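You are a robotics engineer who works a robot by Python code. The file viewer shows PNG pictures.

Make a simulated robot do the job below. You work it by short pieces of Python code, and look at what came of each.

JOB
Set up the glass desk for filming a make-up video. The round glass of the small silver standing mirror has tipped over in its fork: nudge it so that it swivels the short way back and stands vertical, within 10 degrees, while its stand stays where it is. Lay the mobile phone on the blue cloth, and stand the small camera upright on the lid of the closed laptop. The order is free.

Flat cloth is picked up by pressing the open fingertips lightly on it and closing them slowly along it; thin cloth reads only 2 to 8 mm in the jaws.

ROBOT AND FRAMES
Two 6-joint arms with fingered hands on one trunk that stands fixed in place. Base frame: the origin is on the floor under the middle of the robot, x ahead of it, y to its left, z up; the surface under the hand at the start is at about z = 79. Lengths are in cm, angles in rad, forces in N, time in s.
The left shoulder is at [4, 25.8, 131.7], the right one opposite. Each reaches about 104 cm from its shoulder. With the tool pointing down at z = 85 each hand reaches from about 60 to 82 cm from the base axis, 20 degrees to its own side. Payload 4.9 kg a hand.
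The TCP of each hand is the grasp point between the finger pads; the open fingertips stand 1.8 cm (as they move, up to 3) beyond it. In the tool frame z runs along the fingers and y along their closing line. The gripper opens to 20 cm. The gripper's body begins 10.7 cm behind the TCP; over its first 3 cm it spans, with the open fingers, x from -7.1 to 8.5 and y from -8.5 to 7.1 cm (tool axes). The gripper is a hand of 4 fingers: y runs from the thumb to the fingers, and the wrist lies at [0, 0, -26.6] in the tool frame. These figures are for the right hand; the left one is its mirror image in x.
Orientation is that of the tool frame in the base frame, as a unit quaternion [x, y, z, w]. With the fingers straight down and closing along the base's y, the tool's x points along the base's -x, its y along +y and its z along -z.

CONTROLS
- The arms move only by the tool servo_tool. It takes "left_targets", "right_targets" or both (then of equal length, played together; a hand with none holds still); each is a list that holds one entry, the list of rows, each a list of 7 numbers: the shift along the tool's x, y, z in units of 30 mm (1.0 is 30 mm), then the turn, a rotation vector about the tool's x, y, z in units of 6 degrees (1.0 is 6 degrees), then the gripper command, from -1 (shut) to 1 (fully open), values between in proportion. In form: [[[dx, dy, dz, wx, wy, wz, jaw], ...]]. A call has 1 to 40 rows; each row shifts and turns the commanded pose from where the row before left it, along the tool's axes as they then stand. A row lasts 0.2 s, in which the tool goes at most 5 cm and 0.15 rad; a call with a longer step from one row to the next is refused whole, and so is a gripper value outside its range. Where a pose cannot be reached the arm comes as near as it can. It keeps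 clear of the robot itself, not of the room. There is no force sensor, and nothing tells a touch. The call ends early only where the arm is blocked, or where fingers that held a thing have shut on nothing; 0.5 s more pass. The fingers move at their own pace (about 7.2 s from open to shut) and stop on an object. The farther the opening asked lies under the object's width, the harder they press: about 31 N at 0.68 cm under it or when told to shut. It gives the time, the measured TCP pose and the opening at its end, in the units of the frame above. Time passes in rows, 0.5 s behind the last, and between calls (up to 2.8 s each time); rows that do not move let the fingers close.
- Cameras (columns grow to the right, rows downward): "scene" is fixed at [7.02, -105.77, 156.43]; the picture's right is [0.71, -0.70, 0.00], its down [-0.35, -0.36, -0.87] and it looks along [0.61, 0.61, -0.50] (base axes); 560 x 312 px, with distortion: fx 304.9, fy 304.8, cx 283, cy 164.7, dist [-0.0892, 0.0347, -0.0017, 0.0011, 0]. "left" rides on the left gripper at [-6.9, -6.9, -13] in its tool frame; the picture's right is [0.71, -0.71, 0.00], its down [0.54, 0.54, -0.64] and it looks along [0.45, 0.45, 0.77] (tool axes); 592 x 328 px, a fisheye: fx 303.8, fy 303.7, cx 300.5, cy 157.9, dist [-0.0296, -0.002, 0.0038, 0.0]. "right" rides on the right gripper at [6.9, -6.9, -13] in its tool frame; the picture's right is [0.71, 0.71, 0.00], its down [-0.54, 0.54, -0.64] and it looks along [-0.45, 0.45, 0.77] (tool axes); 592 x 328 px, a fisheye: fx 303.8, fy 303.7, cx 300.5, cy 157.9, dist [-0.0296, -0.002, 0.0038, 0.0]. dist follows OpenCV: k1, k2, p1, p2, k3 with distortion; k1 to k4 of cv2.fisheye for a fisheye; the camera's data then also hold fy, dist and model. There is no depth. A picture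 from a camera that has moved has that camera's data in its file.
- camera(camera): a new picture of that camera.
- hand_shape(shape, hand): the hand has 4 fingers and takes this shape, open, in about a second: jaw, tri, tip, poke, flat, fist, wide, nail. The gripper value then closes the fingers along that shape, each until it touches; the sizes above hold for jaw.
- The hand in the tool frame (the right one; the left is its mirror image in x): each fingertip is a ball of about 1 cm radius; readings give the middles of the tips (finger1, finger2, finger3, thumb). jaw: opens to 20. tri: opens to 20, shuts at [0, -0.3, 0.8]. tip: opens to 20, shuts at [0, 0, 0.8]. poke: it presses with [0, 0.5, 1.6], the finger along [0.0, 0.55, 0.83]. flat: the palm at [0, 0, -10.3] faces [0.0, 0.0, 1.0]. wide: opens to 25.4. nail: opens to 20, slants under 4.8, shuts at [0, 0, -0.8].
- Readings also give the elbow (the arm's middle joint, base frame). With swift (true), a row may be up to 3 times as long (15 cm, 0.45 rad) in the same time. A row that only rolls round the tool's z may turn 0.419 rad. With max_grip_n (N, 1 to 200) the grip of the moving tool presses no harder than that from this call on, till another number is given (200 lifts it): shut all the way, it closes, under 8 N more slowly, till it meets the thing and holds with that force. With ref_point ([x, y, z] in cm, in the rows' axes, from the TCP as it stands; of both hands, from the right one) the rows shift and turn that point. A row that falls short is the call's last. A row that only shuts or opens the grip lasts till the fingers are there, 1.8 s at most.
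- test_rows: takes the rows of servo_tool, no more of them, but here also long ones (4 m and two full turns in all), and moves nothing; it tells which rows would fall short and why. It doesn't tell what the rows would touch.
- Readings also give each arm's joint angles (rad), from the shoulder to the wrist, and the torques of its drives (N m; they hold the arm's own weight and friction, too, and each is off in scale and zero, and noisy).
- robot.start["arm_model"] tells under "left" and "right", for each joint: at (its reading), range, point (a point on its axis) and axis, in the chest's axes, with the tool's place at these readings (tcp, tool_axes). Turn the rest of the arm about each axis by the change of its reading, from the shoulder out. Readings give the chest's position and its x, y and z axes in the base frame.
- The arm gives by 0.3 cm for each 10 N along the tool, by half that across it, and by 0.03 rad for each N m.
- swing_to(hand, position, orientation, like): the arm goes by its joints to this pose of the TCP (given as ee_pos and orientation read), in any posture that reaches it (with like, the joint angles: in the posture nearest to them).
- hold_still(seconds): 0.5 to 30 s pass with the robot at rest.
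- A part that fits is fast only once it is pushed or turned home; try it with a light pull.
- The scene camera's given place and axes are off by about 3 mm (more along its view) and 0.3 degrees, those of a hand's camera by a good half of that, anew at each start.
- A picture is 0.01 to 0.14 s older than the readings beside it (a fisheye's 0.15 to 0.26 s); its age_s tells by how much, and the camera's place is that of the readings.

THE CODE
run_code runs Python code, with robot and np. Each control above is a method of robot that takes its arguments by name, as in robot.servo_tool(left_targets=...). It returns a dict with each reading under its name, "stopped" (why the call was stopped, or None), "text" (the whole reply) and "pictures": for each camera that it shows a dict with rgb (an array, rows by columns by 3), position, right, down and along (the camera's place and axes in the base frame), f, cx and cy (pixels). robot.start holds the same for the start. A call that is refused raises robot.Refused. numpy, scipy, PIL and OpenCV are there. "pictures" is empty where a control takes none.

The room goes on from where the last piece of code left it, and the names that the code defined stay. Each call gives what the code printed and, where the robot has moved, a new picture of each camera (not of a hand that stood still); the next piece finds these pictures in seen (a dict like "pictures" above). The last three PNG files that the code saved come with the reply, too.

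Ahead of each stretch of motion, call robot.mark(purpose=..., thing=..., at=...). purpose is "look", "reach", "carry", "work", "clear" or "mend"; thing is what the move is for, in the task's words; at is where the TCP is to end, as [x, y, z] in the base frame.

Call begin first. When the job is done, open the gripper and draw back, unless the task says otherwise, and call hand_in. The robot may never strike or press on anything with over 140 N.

Request:
begin()

```text
The code runs in /workdir/runs/start0.
time_s: 0.0
left_ee_pos: [73.68, 2.69, 129.43]
left_orientation: [0.186, 0.983, -0.001, 0.001]
left_grip_width: 19.97
left_shape: jaw
left_fingertips: [[-11.02, -0.01, 0.76], [0.02, 11.07, 0.81], [10.94, 0.08, 0.79], [0.05, -11.03, 0.82]]
left_joint angles: [1.778, -0.307, 0.0, 0.237, 2.084, 2.676, -2.74]
left_joint torques: [35.88, 2.33, 2.02, 10.27, -0.48, 0.0, 0.42]
left_elbow: [38.2, 14.29, 142.15]
right_ee_pos: [35.09, -39.98, 132.13]
right_orientation: [0.185, 0.983, 0.0, 0.0]
right_grip_width: 20.0
right_shape: jaw
right_fingertips: [[10.84, 0.0, 0.83], [0.04, 10.94, 0.76], [-10.89, 0.09, 0.83], [-0.06, -10.99, 0.76]]
right_joint angles: [0.384, 2.328, 0.0, 2.114, -1.349, 1.899, 1.721]
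right_joint torques: [6.86, 12.26, -0.33, -9.34, -0.1, 0.06, 0.18]
right_elbow: [-2.77, -52.78, 156.93]
chest position: [0.03, -0.01, 131.73]
chest axes: [[1.0, 0.0, 0.0], [0.0, 1.0, 0.0], [0.0, 0.0, 1.0]]
at 0 s; pictures: scene, right, left
```

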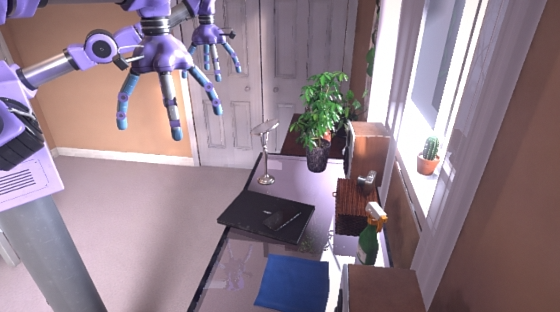

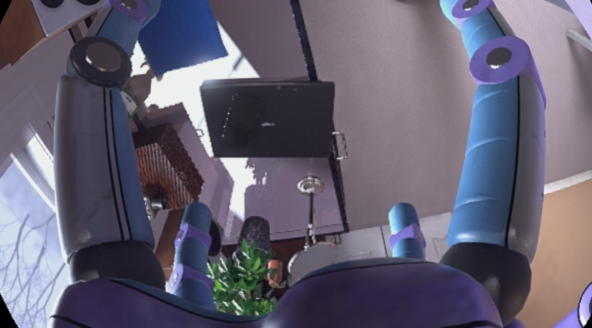

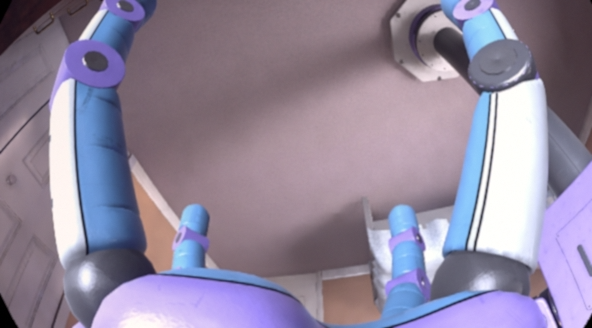

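```python
import numpy as np, cv2
from PIL import Image
print(robot.start.keys())
for k,p in robot.start['pictures'].items():
    print(k,{a:(b if a!='rgb' else b.shape) for a,b in p.items()})
    Image.fromarray(p['rgb']).resize((p['rgb'].shape[1]*3,p['rgb'].shape[0]*3),Image.LANCZOS).save(f'{k}0.png')
print(robot.start['arm_model'])
print(robot.start['text'])
```

```text
dict_keys(['stopped', 'text', 'time_s', 'left_ee_pos', 'left_orientation', 'left_grip_width', 'left_shape', 'left_fingertips', 'left_joint angles', 'left_joint torques', 'left_elbow', 'right_ee_pos', 'right_orientation', 'right_grip_width', 'right_shape', 'right_fingertips', 'right_joint angles', 'right_joint torques', 'right_elbow', 'chest position', 'chest axes', 'pictures', 'arm_model'])
scene {'position': array([   7.02, -105.77,  156.43]), 'right': array([ 0.7104, -0.7038,  0.    ]), 'down': array([-0.3529, -0.3562, -0.8652]), 'along': array([ 0.6089,  0.6146, -0.5014]), 'f': 304.9, 'cx': 283.0, 'cy': 164.7, 'fy': 304.8, 'dist': array([-0.0892,  0.0347, -0.0017,  0.0011,  0.    ]), 'model': 'radial', 'age_s': 0.025, 'rgb': (312, 560, 3)}
right {'position': array([ 26.14, -43.91, 145.21]), 'right': array([-3.999e-01,  9.166e-01, -6.000e-04]), 'down': array([0.7019, 0.3066, 0.6429]), 'along': array([ 0.5894,  0.2566, -0.766 ]), 'f': 303.8, 'cx': 300.5, 'cy': 157.9, 'fy': 303.7, 'dist': array([-0.0296, -0.002 ,  0.0038,  0.    ]), 'model': 'fisheye', 'age_s': 0.16, 'rgb': (328, 592, 3)}
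left {'position': array([ 77.61,  -6.33, 142.58]), 'right': array([-9.155e-01, -4.022e-01,  1.000e-04]), 'down': array([-0.3085,  0.7025,  0.6414]), 'along': array([-0.258 ,  0.5871, -0.7672]), 'f': 303.8, 'cx': 300.5, 'cy': 157.9, 'fy': 303.7, 'dist': array([-0.0296, -0.002 ,  0.0038,  0.    ]), 'model': 'fisheye', 'age_s': 0.225, 'rgb': (328, 592, 3)}
{'left': {'at': [1.77884, -0.30683, 0.0, 0.23719, 2.0841, 2.67524, -2.74104], 'range': [[-1.15192, 2.96706], [-0.40143, 2.56563], [0.0, 0.0], [0.03491, 2.51327], [-2.86234, 2.86234], [-2.86234, 2.86234], [-3.00197, 3.00197]], 'point': [[4.0, 18.16, 0.0], [4.0, 25.81, 0.0], [14.44, 22.43, 2.2], [38.13, 14.54, 10.55], [50.43, 10.57, 12.95], [73.64, 2.62, 24.35], [73.65, 2.61, 18.85]], 'axis': [[0.0, -1.0, 0.0], [-0.2065, 0.0, 0.9784], [0.0, 0.0, 0.0], [-0.2956, -0.9533, -0.0624], [-0.8581, 0.2936, -0.4213], [-0.6203, 0.6058, 0.4983], [-0.0014, 0.0016, 1.0]], 'slides': [False, False, False, False, False, False, False], 'tcp': [73.68, 2.58, -2.22], 'tool_axes': [[-0.9313, 0.3643, -0.0019], [0.3643, 0.9313, -0.001], [0.0014, -0.0016, -1.0]]}, 'right': {'at': [0.38485, 2.32792, 0.0, 2.11447, -1.34949, 1.89944, 1.72002], 'range': [[-1.15192, 2.96706], [-0.40143, 2.56563], [0.0, 0.0], [0.03491, 2.51327], [-2.86234, 2.86234], [-2.86234, 2.86234], [-3.00197, 3.00197]], 'point': [[4.0, -18.17, 0.0], [4.0, -25.81, 0.0], [1.11, -33.95, 7.13], [-2.58, -52.94, 24.98], [10.06, -50.19, 27.3], [35.13, -40.02, 27.08], [35.13, -40.02, 21.58]], 'axis': [[0.0, -1.0, 0.0], [-0.9269, 0.0, -0.3753], [0.0, 0.0, 0.0], [-0.2728, 0.6868, 0.6737], [0.9266, 0.376, -0.0081], [0.1929, 0.8441, -0.5002], [0.0001, -0.0001, -1.0]], 'slides': [False, False, False, False, False, False, False], 'tcp': [35.13, -40.02, 0.51], 'tool_axes': [[-0.9309, 0.3652, -0.0001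], [0.3652, 0.9309, 0.0], [0.0001, -0.0001, -1.0]]}}
time_s: 0.0
left_ee_pos: [73.68, 2.69, 129.43]
left_orientation: [0.186, 0.983, -0.001, 0.001]
left_grip_width: 19.97
left_shape: jaw
left_fingertips: [[-11.02, -0.01, 0.76], [0.02, 11.07, 0.81], [10.94, 0.08, 0.79], [0.05, -11.03, 0.82]]
left_joint angles: [1.778, -0.307, 0.0, 0.237, 2.084, 2.676, -2.74]
left_joint torques: [35.88, 2.33, 2.02, 10.27, -0.48, 0.0, 0.42]
left_elbow: [38.2, 14.29, 142.15]
right_ee_pos: [35.09, -39.98, 132.13]
right_orientation: [0.185, 0.983, 0.0, 0.0]
right_grip_width: 20.0
right_shape: jaw
right_fingertips: [[10.84, 0.0, 0.83], [0.04, 10.94, 0.76], [-10.89, 0.09, 0.83], [-0.06, -10.99, 0.76]]
right_joint angles: [0.384, 2.328, 0.0, 2.114, -1.349, 1.899, 1.721]
right_joint torques: [6.86, 12.26, -0.33, -9.34, -0.1, 0.06, 0.18]
right_elbow: [-2.77, -52.78, 156.93]
chest position: [0.03, -0.01, 131.73]
chest axes: [[1.0, 0.0, 0.0], [0.0, 1.0, 0.0], [0.0, 0.0, 1.0]]
at 0 s; pictures: scene0.png, right0.png, left0.png
```

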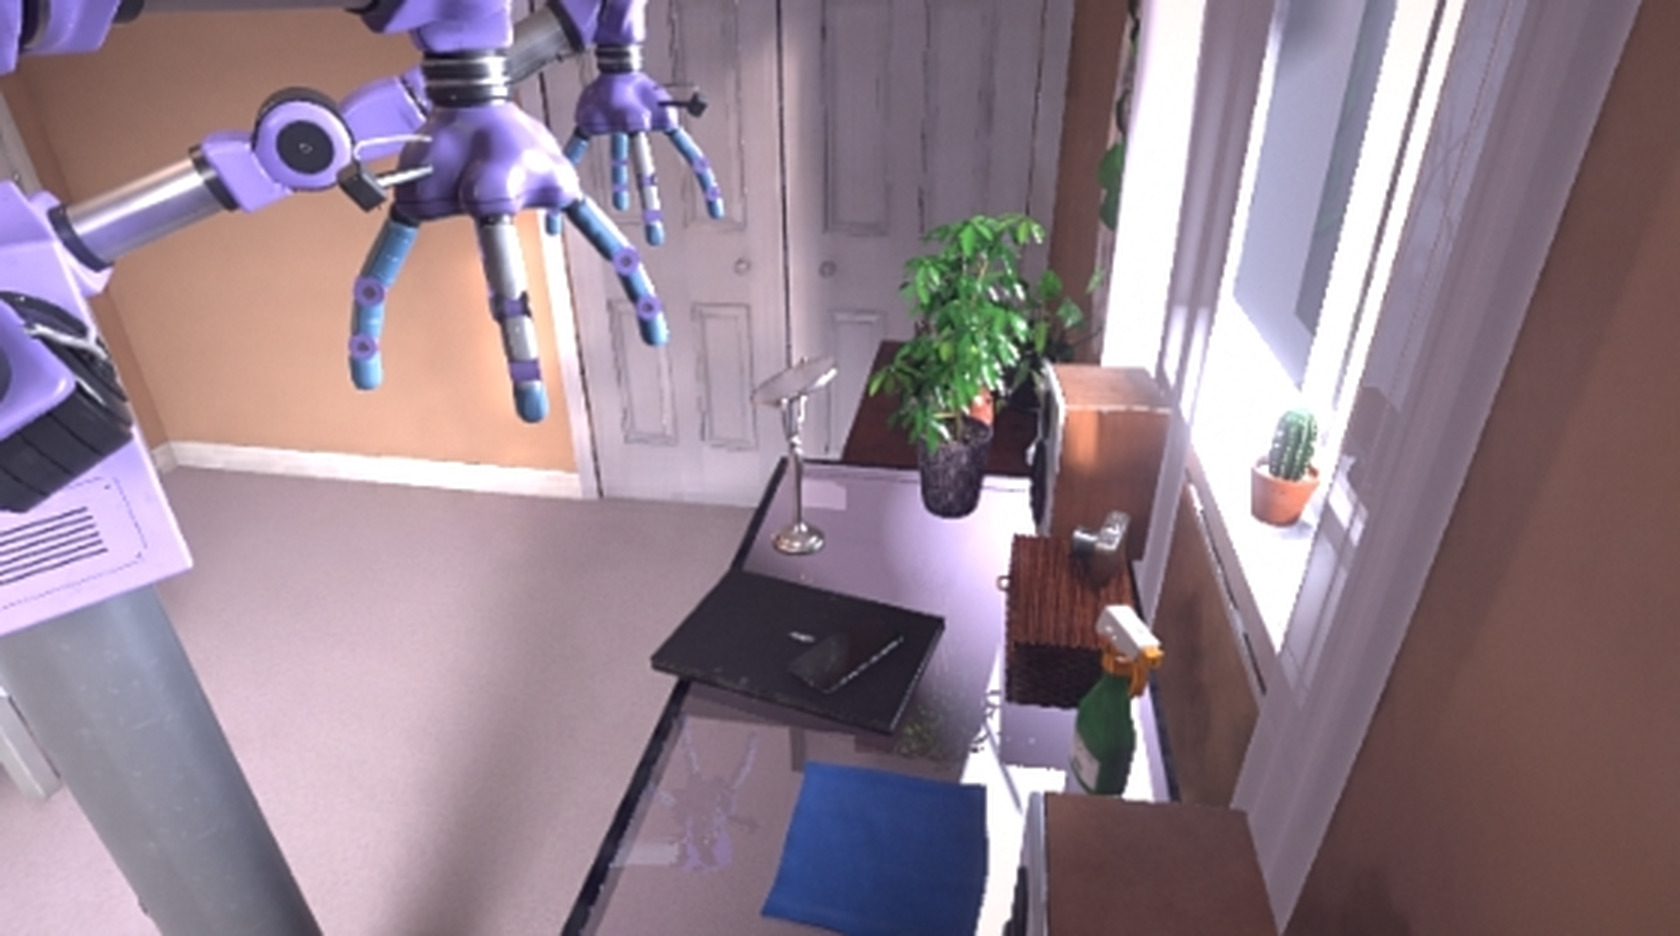

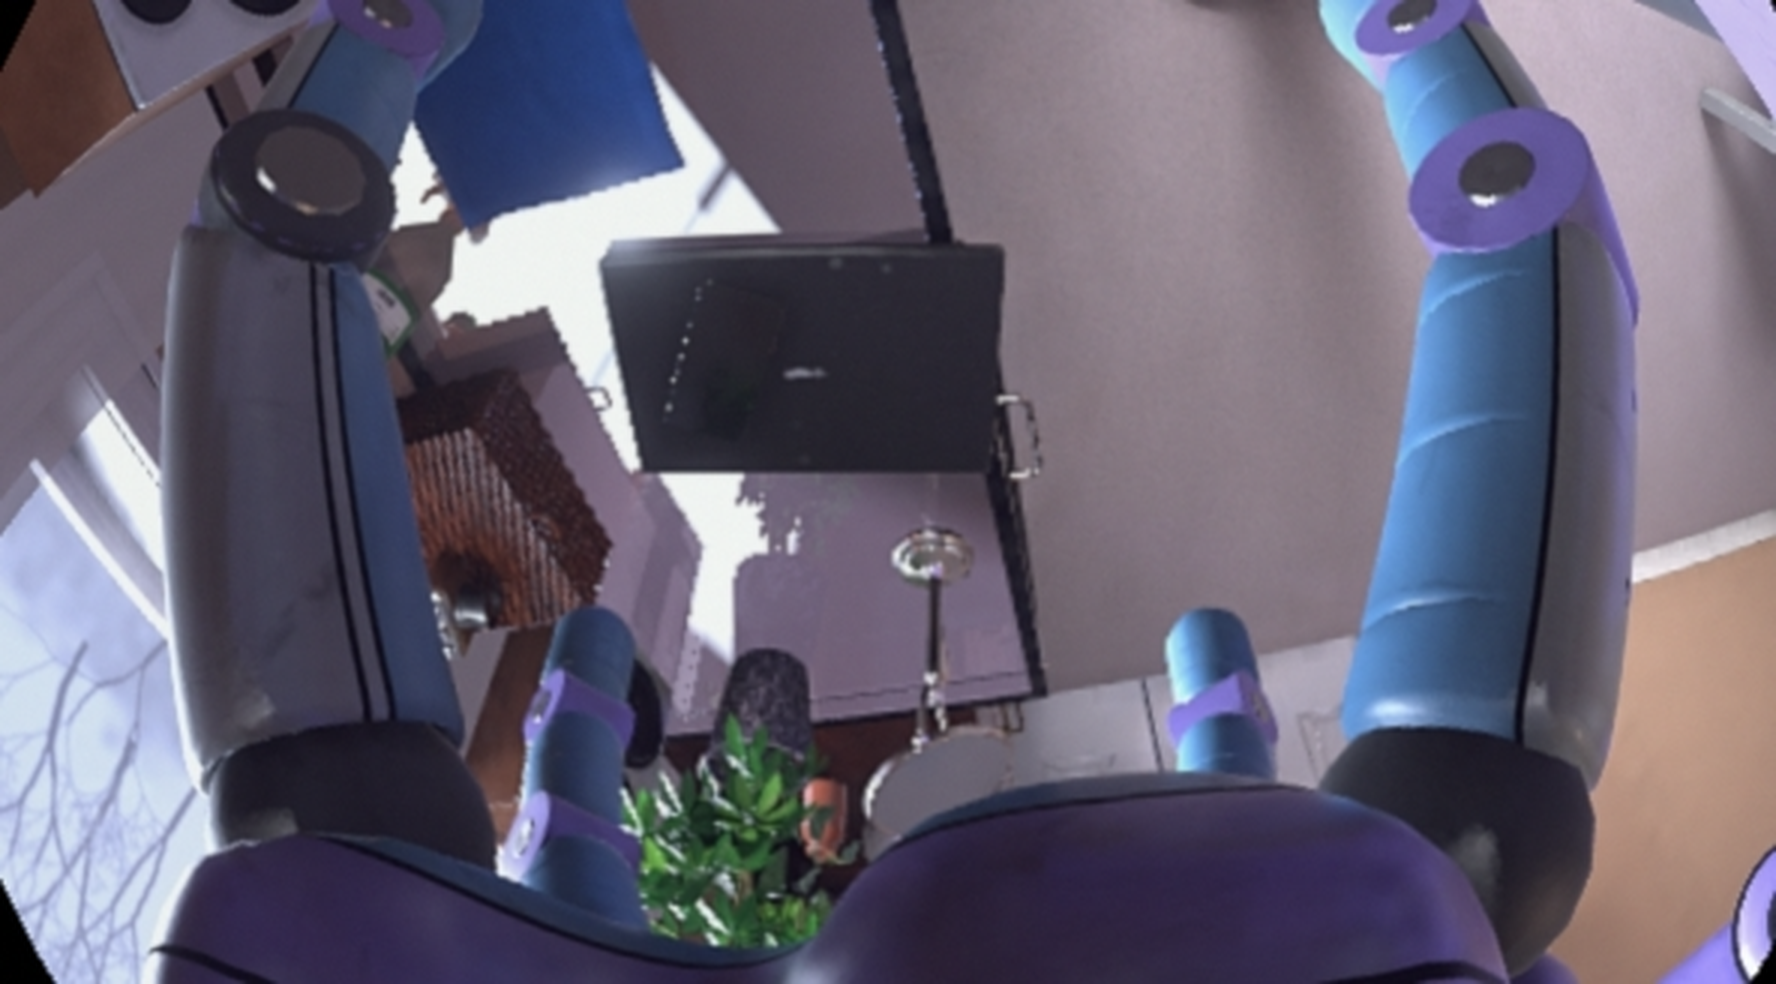

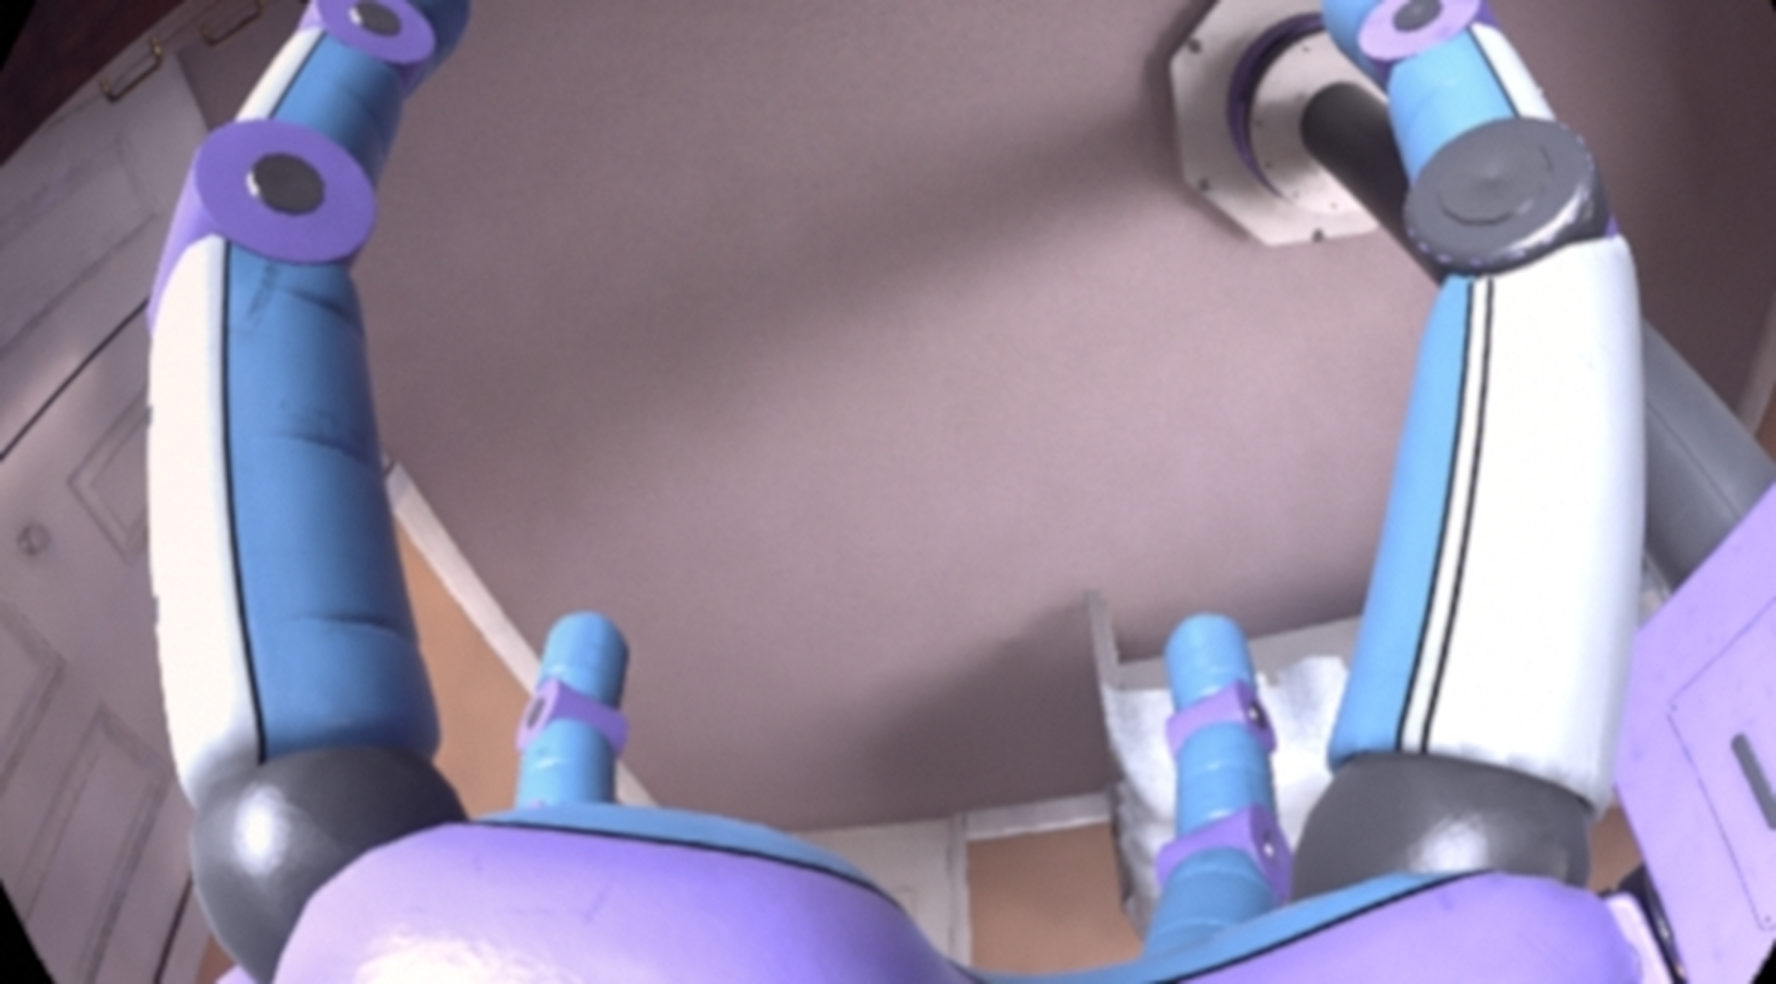

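```python
from scipy.spatial.transform import Rotation as Rot
from scipy.optimize import least_squares
np.set_printoptions(precision=2,suppress=True)
def Kmat(p): return np.array([[p['f'],0,p['cx']],[0,p.get('fy',p['f']),p['cy']],[0,0,1.]])
def Rc(p):
    R=np.stack([p['right'],p['down'],p['along']],1).astype(float)
    u,s,vt=np.linalg.svd(R); return u@vt
def ray(p,uv):
    pt=np.array(uv,float).reshape(-1,1,2)
    if p['model']=='fisheye': n=cv2.fisheye.undistortPoints(pt,Kmat(p),np.array(p['dist'],float))
    else: n=cv2.undistortPointsIter(pt,Kmat(p),np.array(p['dist'],float),None,None,(3,100,1e-9))
    n=n.reshape(-1,2); d=np.c_[n,np.ones(len(n))]@Rc(p).T
    d/=np.linalg.norm(d,axis=1)[:,None]
    return d[0] if np.ndim(uv)==1 else d
def proj(p,X):
    X0=np.array(X,float); Xc=(X0.reshape(-1,3)-p['position'])@Rc(p)
    if p['model']=='fisheye':
        r=np.hypot(Xc[:,0],Xc[:,1]); th=np.arctan2(r,Xc[:,2]); k=p['dist']
        td=th*(1+k[0]*th**2+k[1]*th**4+k[2]*th**6+k[3]*th**8)
        uv=np.c_[p['f']*td*Xc[:,0]/np.maximum(r,1e-9)+p['cx'],p['fy']*td*Xc[:,1]/np.maximum(r,1e-9)+p['cy']]
    else:
        uv=cv2.projectPoints(Xc.reshape(-1,1,3),np.zeros(3),np.zeros(3),Kmat(p),np.array(p['dist'],float))[0].reshape(-1,2)
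    return uv[0] if X0.ndim==1 else uv
def onz(p,uv,z):
    d=ray(p,uv); o=np.array(p['position'])
    t=(z-o[2])/d[...,2]
    return o+d*np.asarray(t)[...,None]
def tri(obs):
    A=np.zeros((3,3));b=np.zeros(3)
    for p,uv in obs:
        d=ray(p,uv);M=np.eye(3)-np.outer(d,d);A+=M;b+=M@p['position']
    X=np.linalg.solve(A,b)
    return X,[np.round(proj(p,X)-np.array(uv),1) for p,uv in obs]
from PIL import ImageDraw
def crop(p,box,name,s=10,gamma=1.0,pts=None,lines=None,grid=10):
    x0,y0,x1,y1=box
    a=p['rgb'].astype(float)/255; a=(a**gamma*255).astype(np.uint8)
    im=Image.fromarray(a[y0:y1,x0:x1]).resize(((x1-x0)*s,(y1-y0)*s),Image.BICUBIC)
    d=ImageDraw.Draw(im)
    f=lambda u,v:((u-x0+.5)*s,(v-y0+.5)*s)
    for u in range((x0//grid+1)*grid,x1,grid):
        X=f(u,0)[0]; d.line([(X,0),(X,8)],fill='yellow'); d.text((X+2,8),str(u),fill='yellow')
        for v in range((y0//grid+1)*grid,y1,grid):
            X,Y=f(u,v); d.ellipse([X-1,Y-1,X+1,Y+1],fill='yellow')
    for v in range((y0//grid+1)*grid,y1,grid):
        Y=f(0,v)[1]; d.line([(0,Y),(8,Y)],fill='yellow'); d.text((10,Y-4),str(v),fill='yellow')
    if pts is not None:
        for u,v in proj(p,np.array(pts).reshape(-1,3)):
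            X,Y=f(u,v); d.ellipse([X-2,Y-2,X+2,Y+2],fill='red')
    if lines is not None:
        for L in lines:
            d.line([f(u,v) for u,v in proj(p,np.array(L))],fill='lime')
    im.save(name)
S0=robot.start['pictures']['scene'];R0=robot.start['pictures']['right']
def avg(cam,n=8):
    ps=[robot.camera(camera=cam)['pictures'][cam] for i in range(n)]
    p=dict(ps[-1]); p['rgb']=np.mean([q['rgb'].astype(float) for q in ps],0).round().astype(np.uint8)
    print(cam,'noise',np.std([q['rgb'].astype(float) for q in ps],0).mean())
    return p
S0=avg('scene');R0=avg('right')
crop(S0,(235,105,300,195),'a.png',12)
crop(S0,(210,180,330,255),'b.png',12,0.6)
crop(S0,(325,155,400,245),'c.png',12,0.8)
```

```text
scene noise 0.6839063972009193
right noise 4.839668407342031
at 0 s; pictures: a.png, b.png, c.png
```

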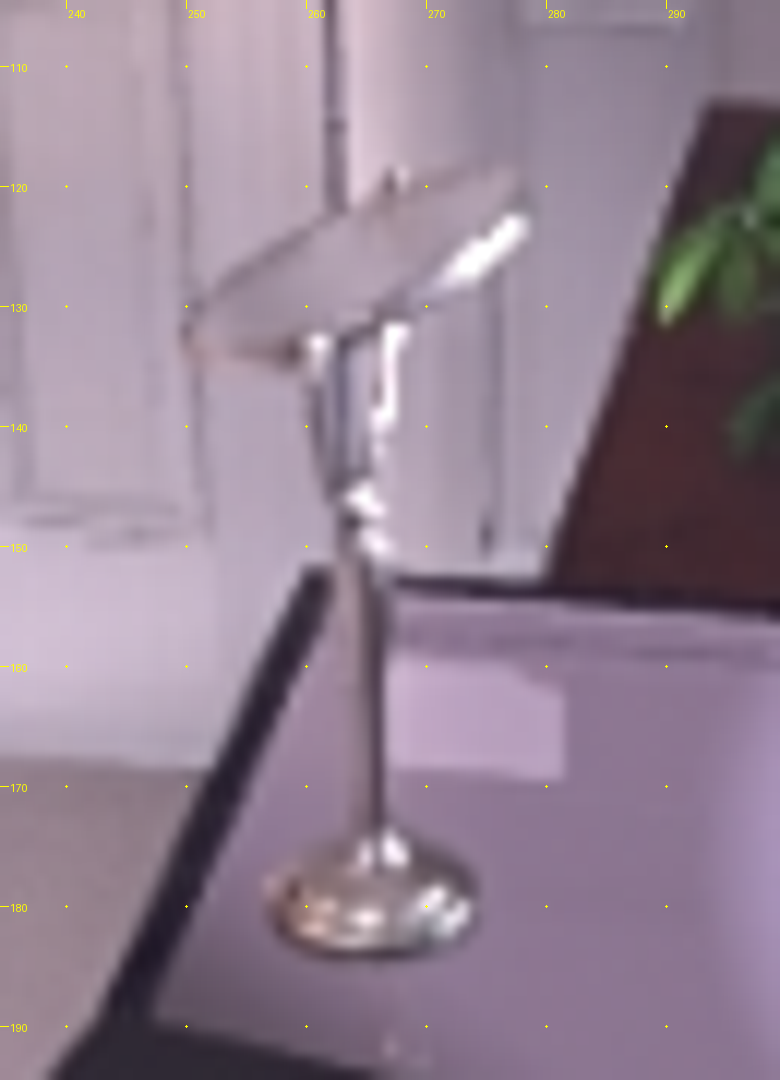

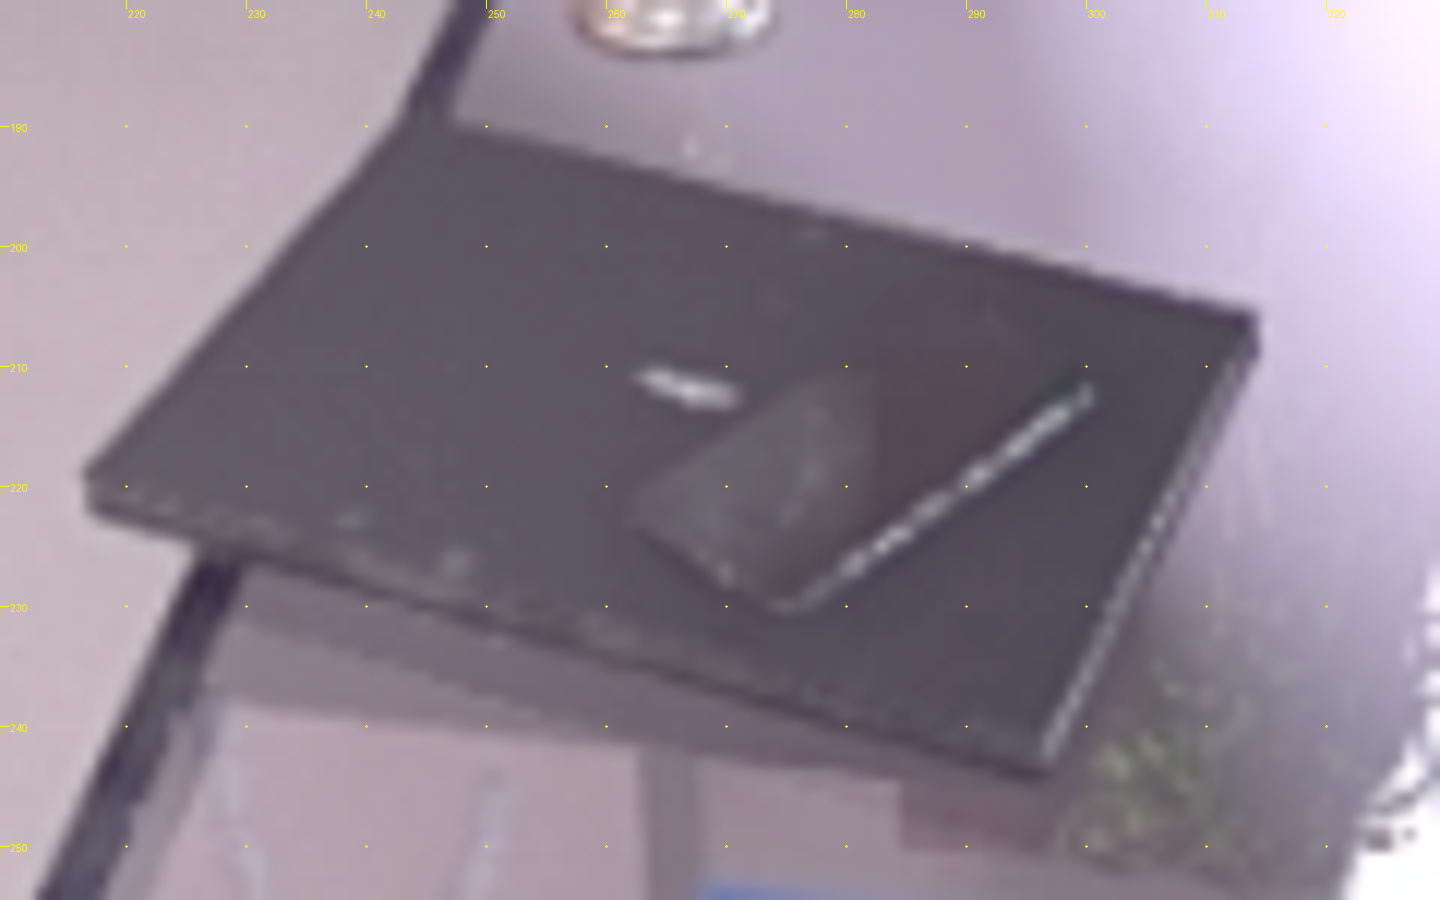

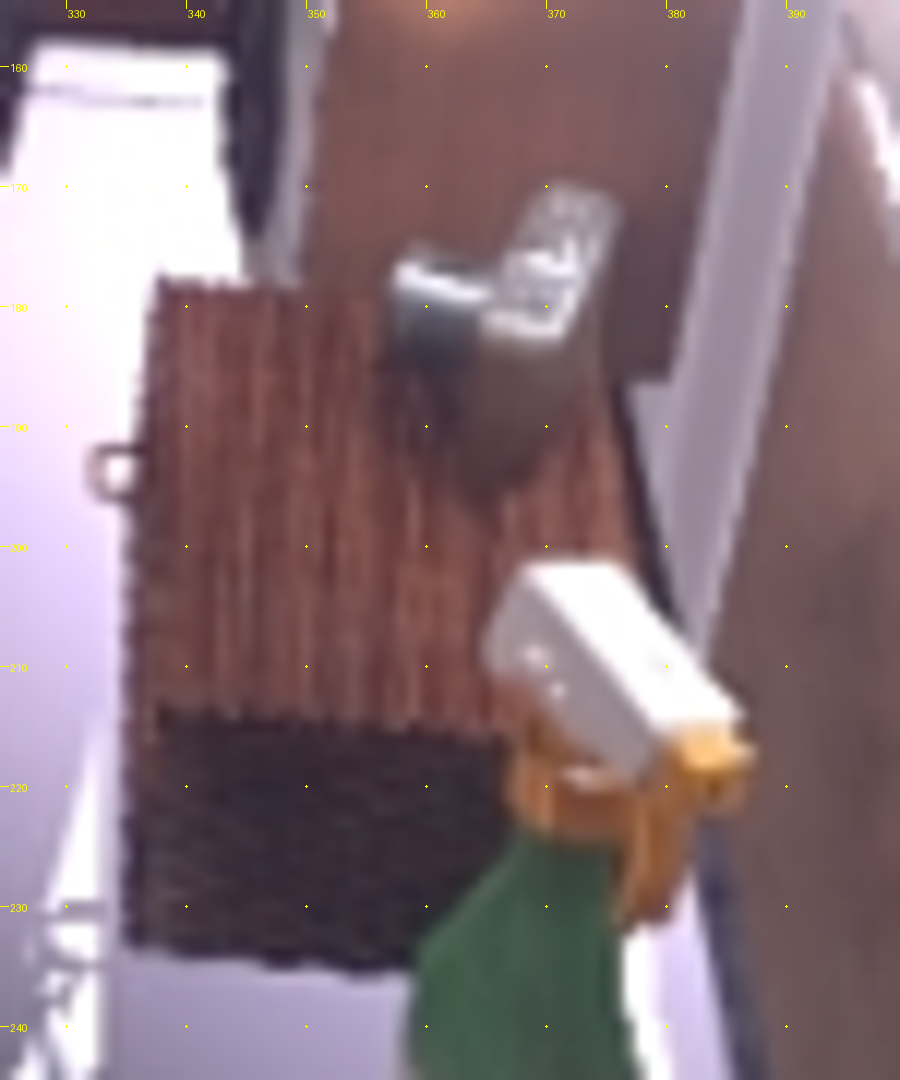

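```python
crop(R0,(270,165,360,300),'a.png',9)
crop(R0,(190,65,345,170),'b.png',10,0.55)
crop(R0,(115,110,225,235),'c.png',9,0.7)
```

```text
at 0 s; pictures: a.png, b.png, c.png
```

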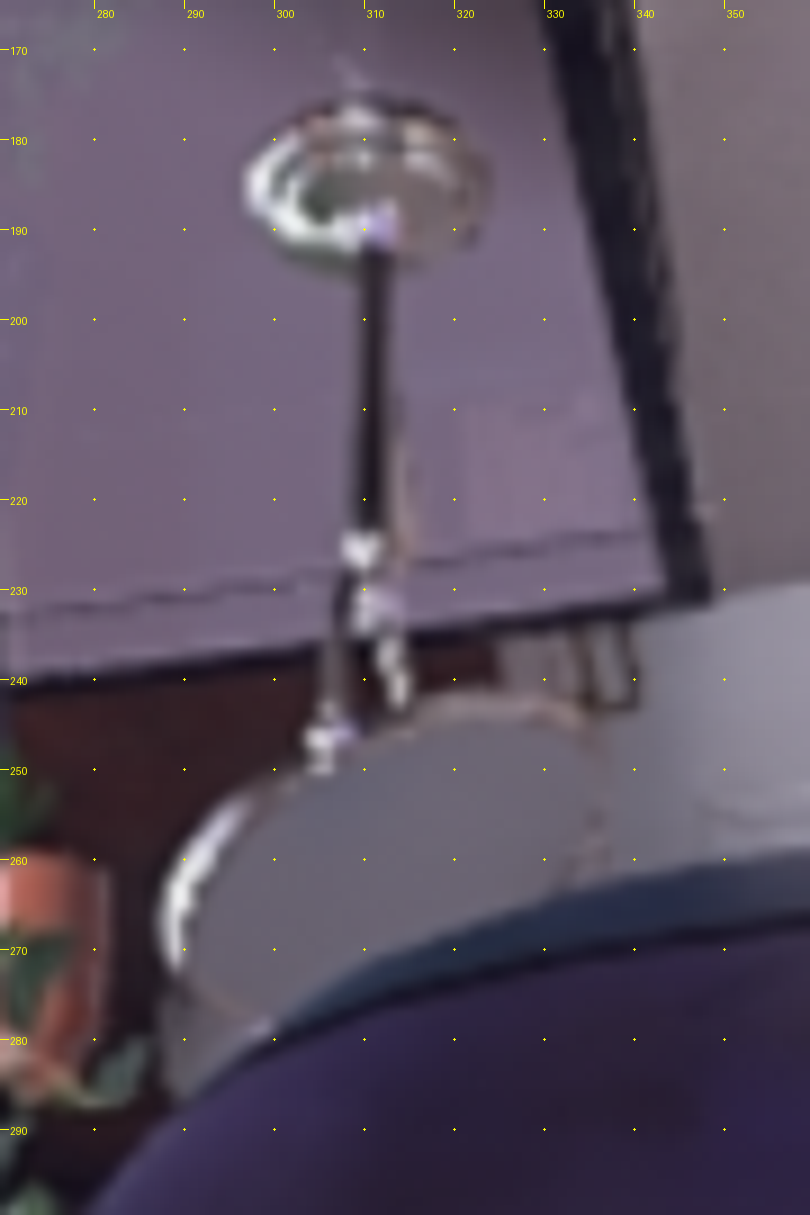

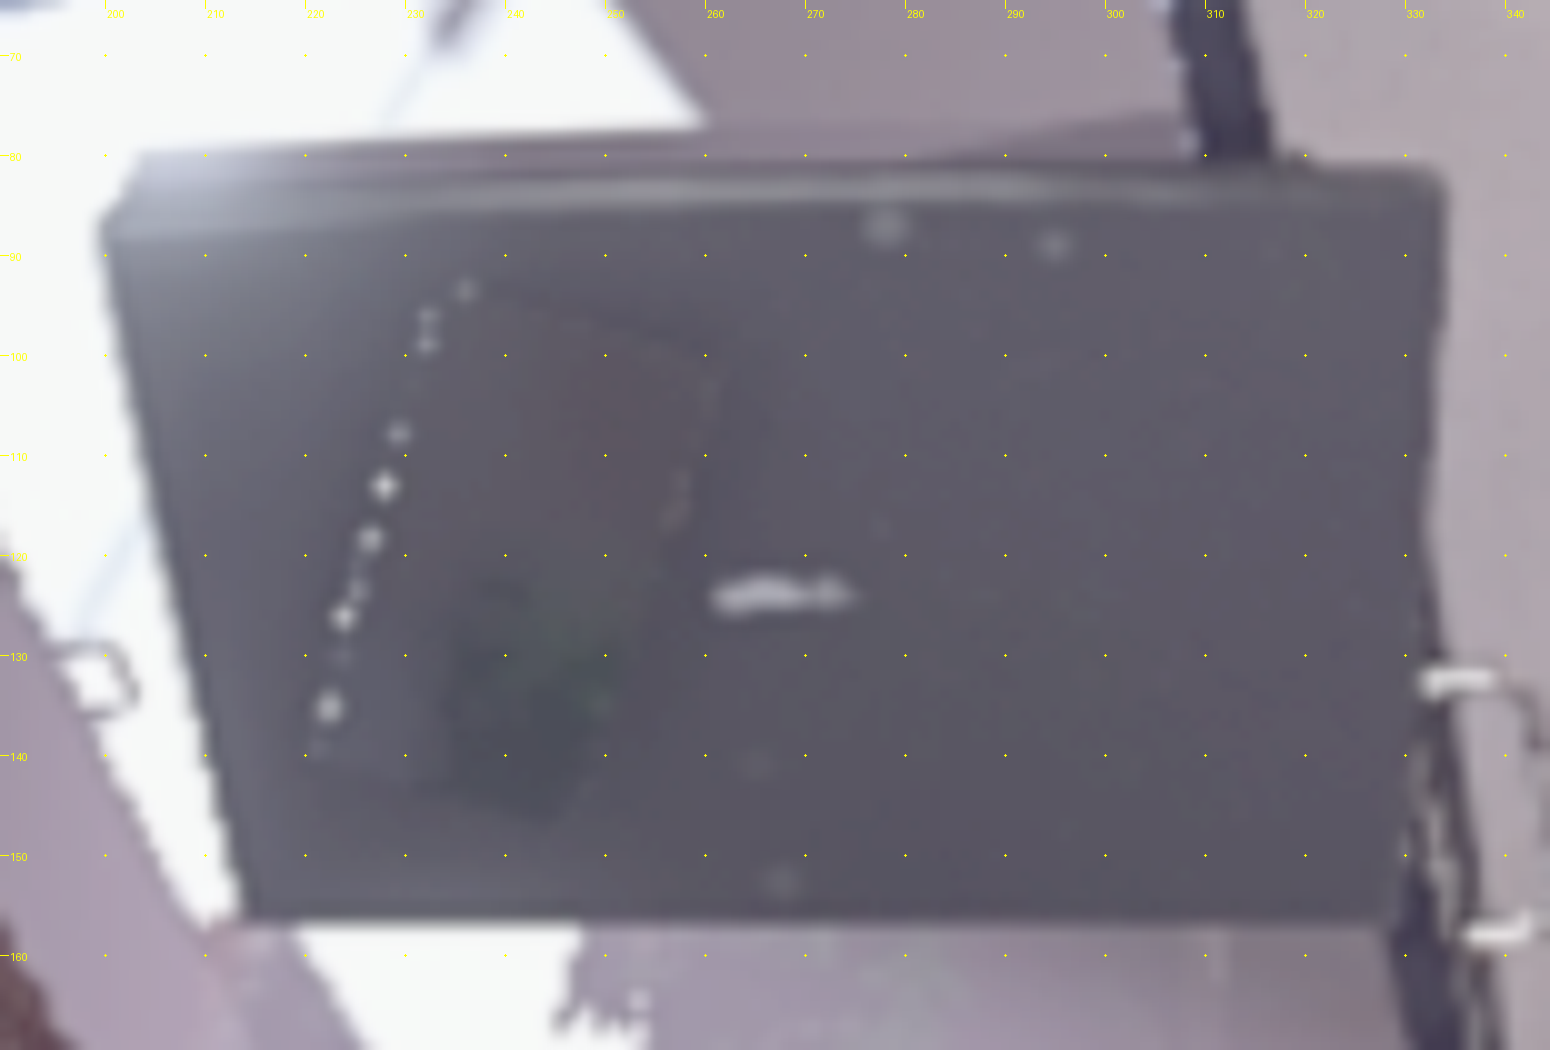

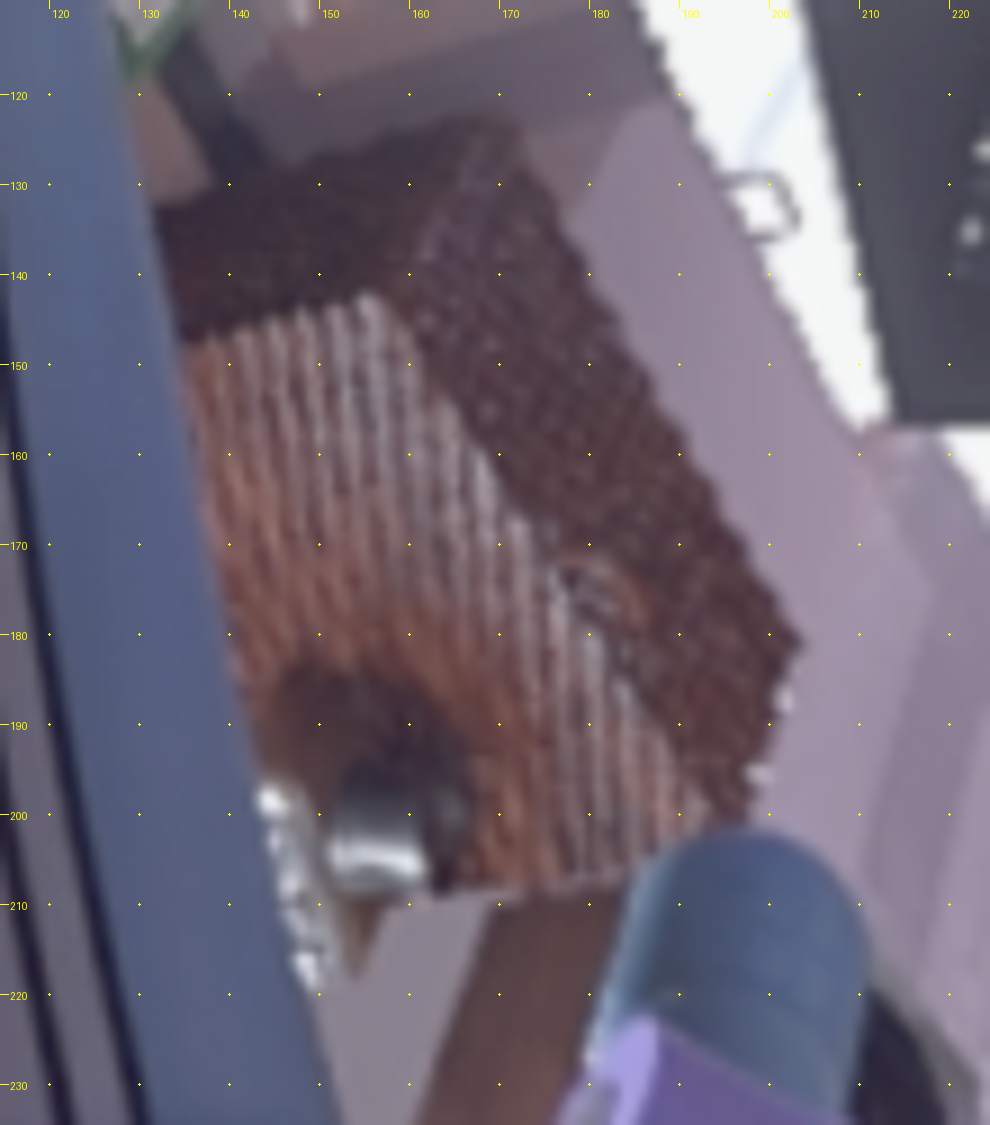

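```python
F={
'lap near-left':((216.5,218.7),(334,84.5)),
'lap near-right':((296,241),(199.5,88)),
'lap far-right':((314,205.3),(213.5,157)),
'lap far-left':((243.5,189.2),(328.5,156.7)),
'logo':((266.8,211.7),(267.5,123.8)),
'spot1':((247.5,226.3),(278,87.2)),
'spot2':((238.7,222.6),(295,89)),
'spot3':((277,198.8),(267.7,152.6)),
'ph1':((275,230.5),(233.3,92.3)),
'ph2':((301,211.5),(220.3,140.5)),
'ph3':((261.5,222),(261.5,100.5)),
'mbase':((265.5,179.3),(310.5,185)),
'mpivot near':((261,133),(305.3,247.5)),
'mfork':((264.5,148),(310,226)),
'box near-left top':((337,213.5),(156.5,142)),
'box near-left bot':((335,233),(171,122)),
'box far-left top':((337.5,178),(195,203)),
'lens':((358,177),(161,205.5)),
'camtop near front':((365,181.3),(145.5,197.5)),
'cloth far-left':((269,253),(227.5,54.5)),
'cloth far-right':((328.5,261.5),(156,76)),
'desk corner':((260,151.7),(348.5,231.5)),
}
for k,(a,b) in F.items():
    X,e=tri([(S0,a),(R0,b)]);print(k,X,e)
for uv in [(269,253),(328.5,261.5),(254,304),(325,312)]: print(onz(S0,uv,79))
```

```text
lap near-left [ 52.09 -24.02  80.43] [array([-0.1,  0.1]), array([-0.1,  0.2])]
lap near-right [ 64.93 -53.82  80.91] [array([ 0.2, -0.2]), array([ 0.2, -0.4])]
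lap far-right [ 84.84 -45.13  81.01] [array([ 0.3, -0.4]), array([ 0.3, -0.7])]
lap far-left [ 72.56 -15.07  80.01] [array([ 0.3, -0.3]), array([ 0.3, -0.5])]
logo [ 68.67 -34.56  80.68] [array([ 0.1, -0.1]), array([ 0.1, -0.2])]
spot1 [ 57.88 -35.87  80.65] [array([ 0.1, -0.1]), array([ 0.1, -0.2])]
spot2 [ 56.76 -32.    80.68] [array([ 0.1, -0.1]), array([ 0.1, -0.1])]
spot3 [ 77.39 -31.32  80.81] [array([ 0.2, -0.2]), array([ 0.2, -0.4])]
ph1 [ 62.74 -45.45  81.65] [array([ 0., -0.]), array([ 0., -0.])]
ph2 [ 77.64 -44.67  81.72] [array([ 0.5, -0.6]), array([ 0.5, -1. ])]
ph3 [ 62.52 -38.35  81.36] [array([-0.1,  0.1]), array([-0.1,  0.1])]
mbase [ 86.   -14.43  78.74] [array([ 0.1, -0.1]), array([ 0.1, -0.2])]
mpivot near [ 80.79 -18.78 105.74] [array([ 0.3, -0.7]), array([ 0.3, -1.2])]
mfork [ 85.   -15.51  95.85] [array([-0.1,  0.1]), array([-0.1,  0.2])]
box near-left top [ 78.66 -60.29  89.12] [array([ 0.4, -0.6]), array([ 0.4, -0.9])]
box near-left bot [ 79.49 -59.81  78.97] [array([ 0.1, -0.1]), array([ 0.1, -0.2])]
box far-left top [ 97.4  -46.54  88.99] [array([ 0.2, -0.3]), array([ 0.2, -0.5])]
lens [ 97.43 -55.81  93.69] [array([ 0.2, -0.5]), array([ 0.2, -0.7])]
camtop near front [ 94.77 -60.37  94.91] [array([ 0.1, -0.2]), array([ 0.1, -0.3])]
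cloth far-left [ 55.36 -49.95  78.88] [array([-0.5,  0.4]), array([-0.5,  0.8])]
cloth far-right [ 66.99 -66.54  78.8 ] [array([-0.1,  0.1]), array([-0.1,  0.1])]
desk corner [103.37   9.46  78.18] [array([ 0.2, -0.3]), array([ 0.1, -0.4])]
[ 55.55 -50.02  79.  ]
[ 66.87 -66.64  79.  ]
[ 39.09 -61.57  79.  ]
[ 51.52 -77.5   79.  ]
at 0 s; pictures: none, as the robot has not moved
```

```python
crop(S0,(350,163,385,203),'a.png',24,0.7,grid=5)
crop(R0,(135,178,175,225),'b.png',20,0.6,grid=5)
SH={'right':np.array([4.03,-25.82,131.73]),'left':np.array([4.03,25.8,131.73])}
for z in (94,95,96):
    P=onz(S0,[(365,181.3),(371.5,182.5),(376,171.5),(370,169.7)],z);print(P,np.linalg.norm(P-SH['right'],axis=1))
AM=robot.start['arm_model'];CH=np.array(robot.start['chest position'])
def fk(h,q):
    m=AM[h];R=np.eye(3);t=np.zeros(3);pts=[]
    for i in range(7):
        a=np.array(m['axis'][i]);p=np.array(m['point'][i]);pts.append(R@p+t+CH)
        if np.linalg.norm(a)<.5: continue
        Ri=Rot.from_rotvec(a/np.linalg.norm(a)*(q[i]-m['at'][i])).as_matrix()
        t=t+R@(p-Ri@p);R=R@Ri
    return R@np.array(m['tcp'])+t+CH,R@np.array(m['tool_axes']).T,np.array(pts)
for e in (0.035,0.1,0.15,0.2,0.3,0.4):
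    q=list(AM['right']['at']);q[3]=e
    p,R,pts=fk('right',q);print(e,np.linalg.norm(pts[5]-pts[1]),np.linalg.norm(p-pts[5]))
crop(S0,(270,50,480,312),'c.png',5,0.8,grid=20)
```

```text
[[ 95.92 -59.75  94.  ]
 [ 96.94 -61.93  94.  ]
 [105.18 -59.    94.  ]
 [104.69 -56.56  94.  ]] [104.97 106.59 112.94 111.81]
[[ 94.5  -60.49  95.  ]
 [ 95.5  -62.63  95.  ]
 [103.61 -59.75  95.  ]
 [103.13 -57.35  95.  ]] [103.61 105.22 111.43 110.29]
[[ 93.08 -61.22  96.  ]
 [ 94.06 -63.34  96.  ]
 [102.04 -60.5   96.  ]
 [101.56 -58.13  96.  ]] [102.27 103.88 109.93 108.78]
0.035 77.20286359401588 26.569999999999997
0.1 77.33125097771209 26.570000000000004
0.15 77.37449369253054 26.570000000000007
0.2 77.36942860432092 26.569999999999993
0.3 77.2144179994859 26.57
0.4 76.86660778801314 26.569999999999997
at 0 s; pictures: a.png, b.png, c.png
```

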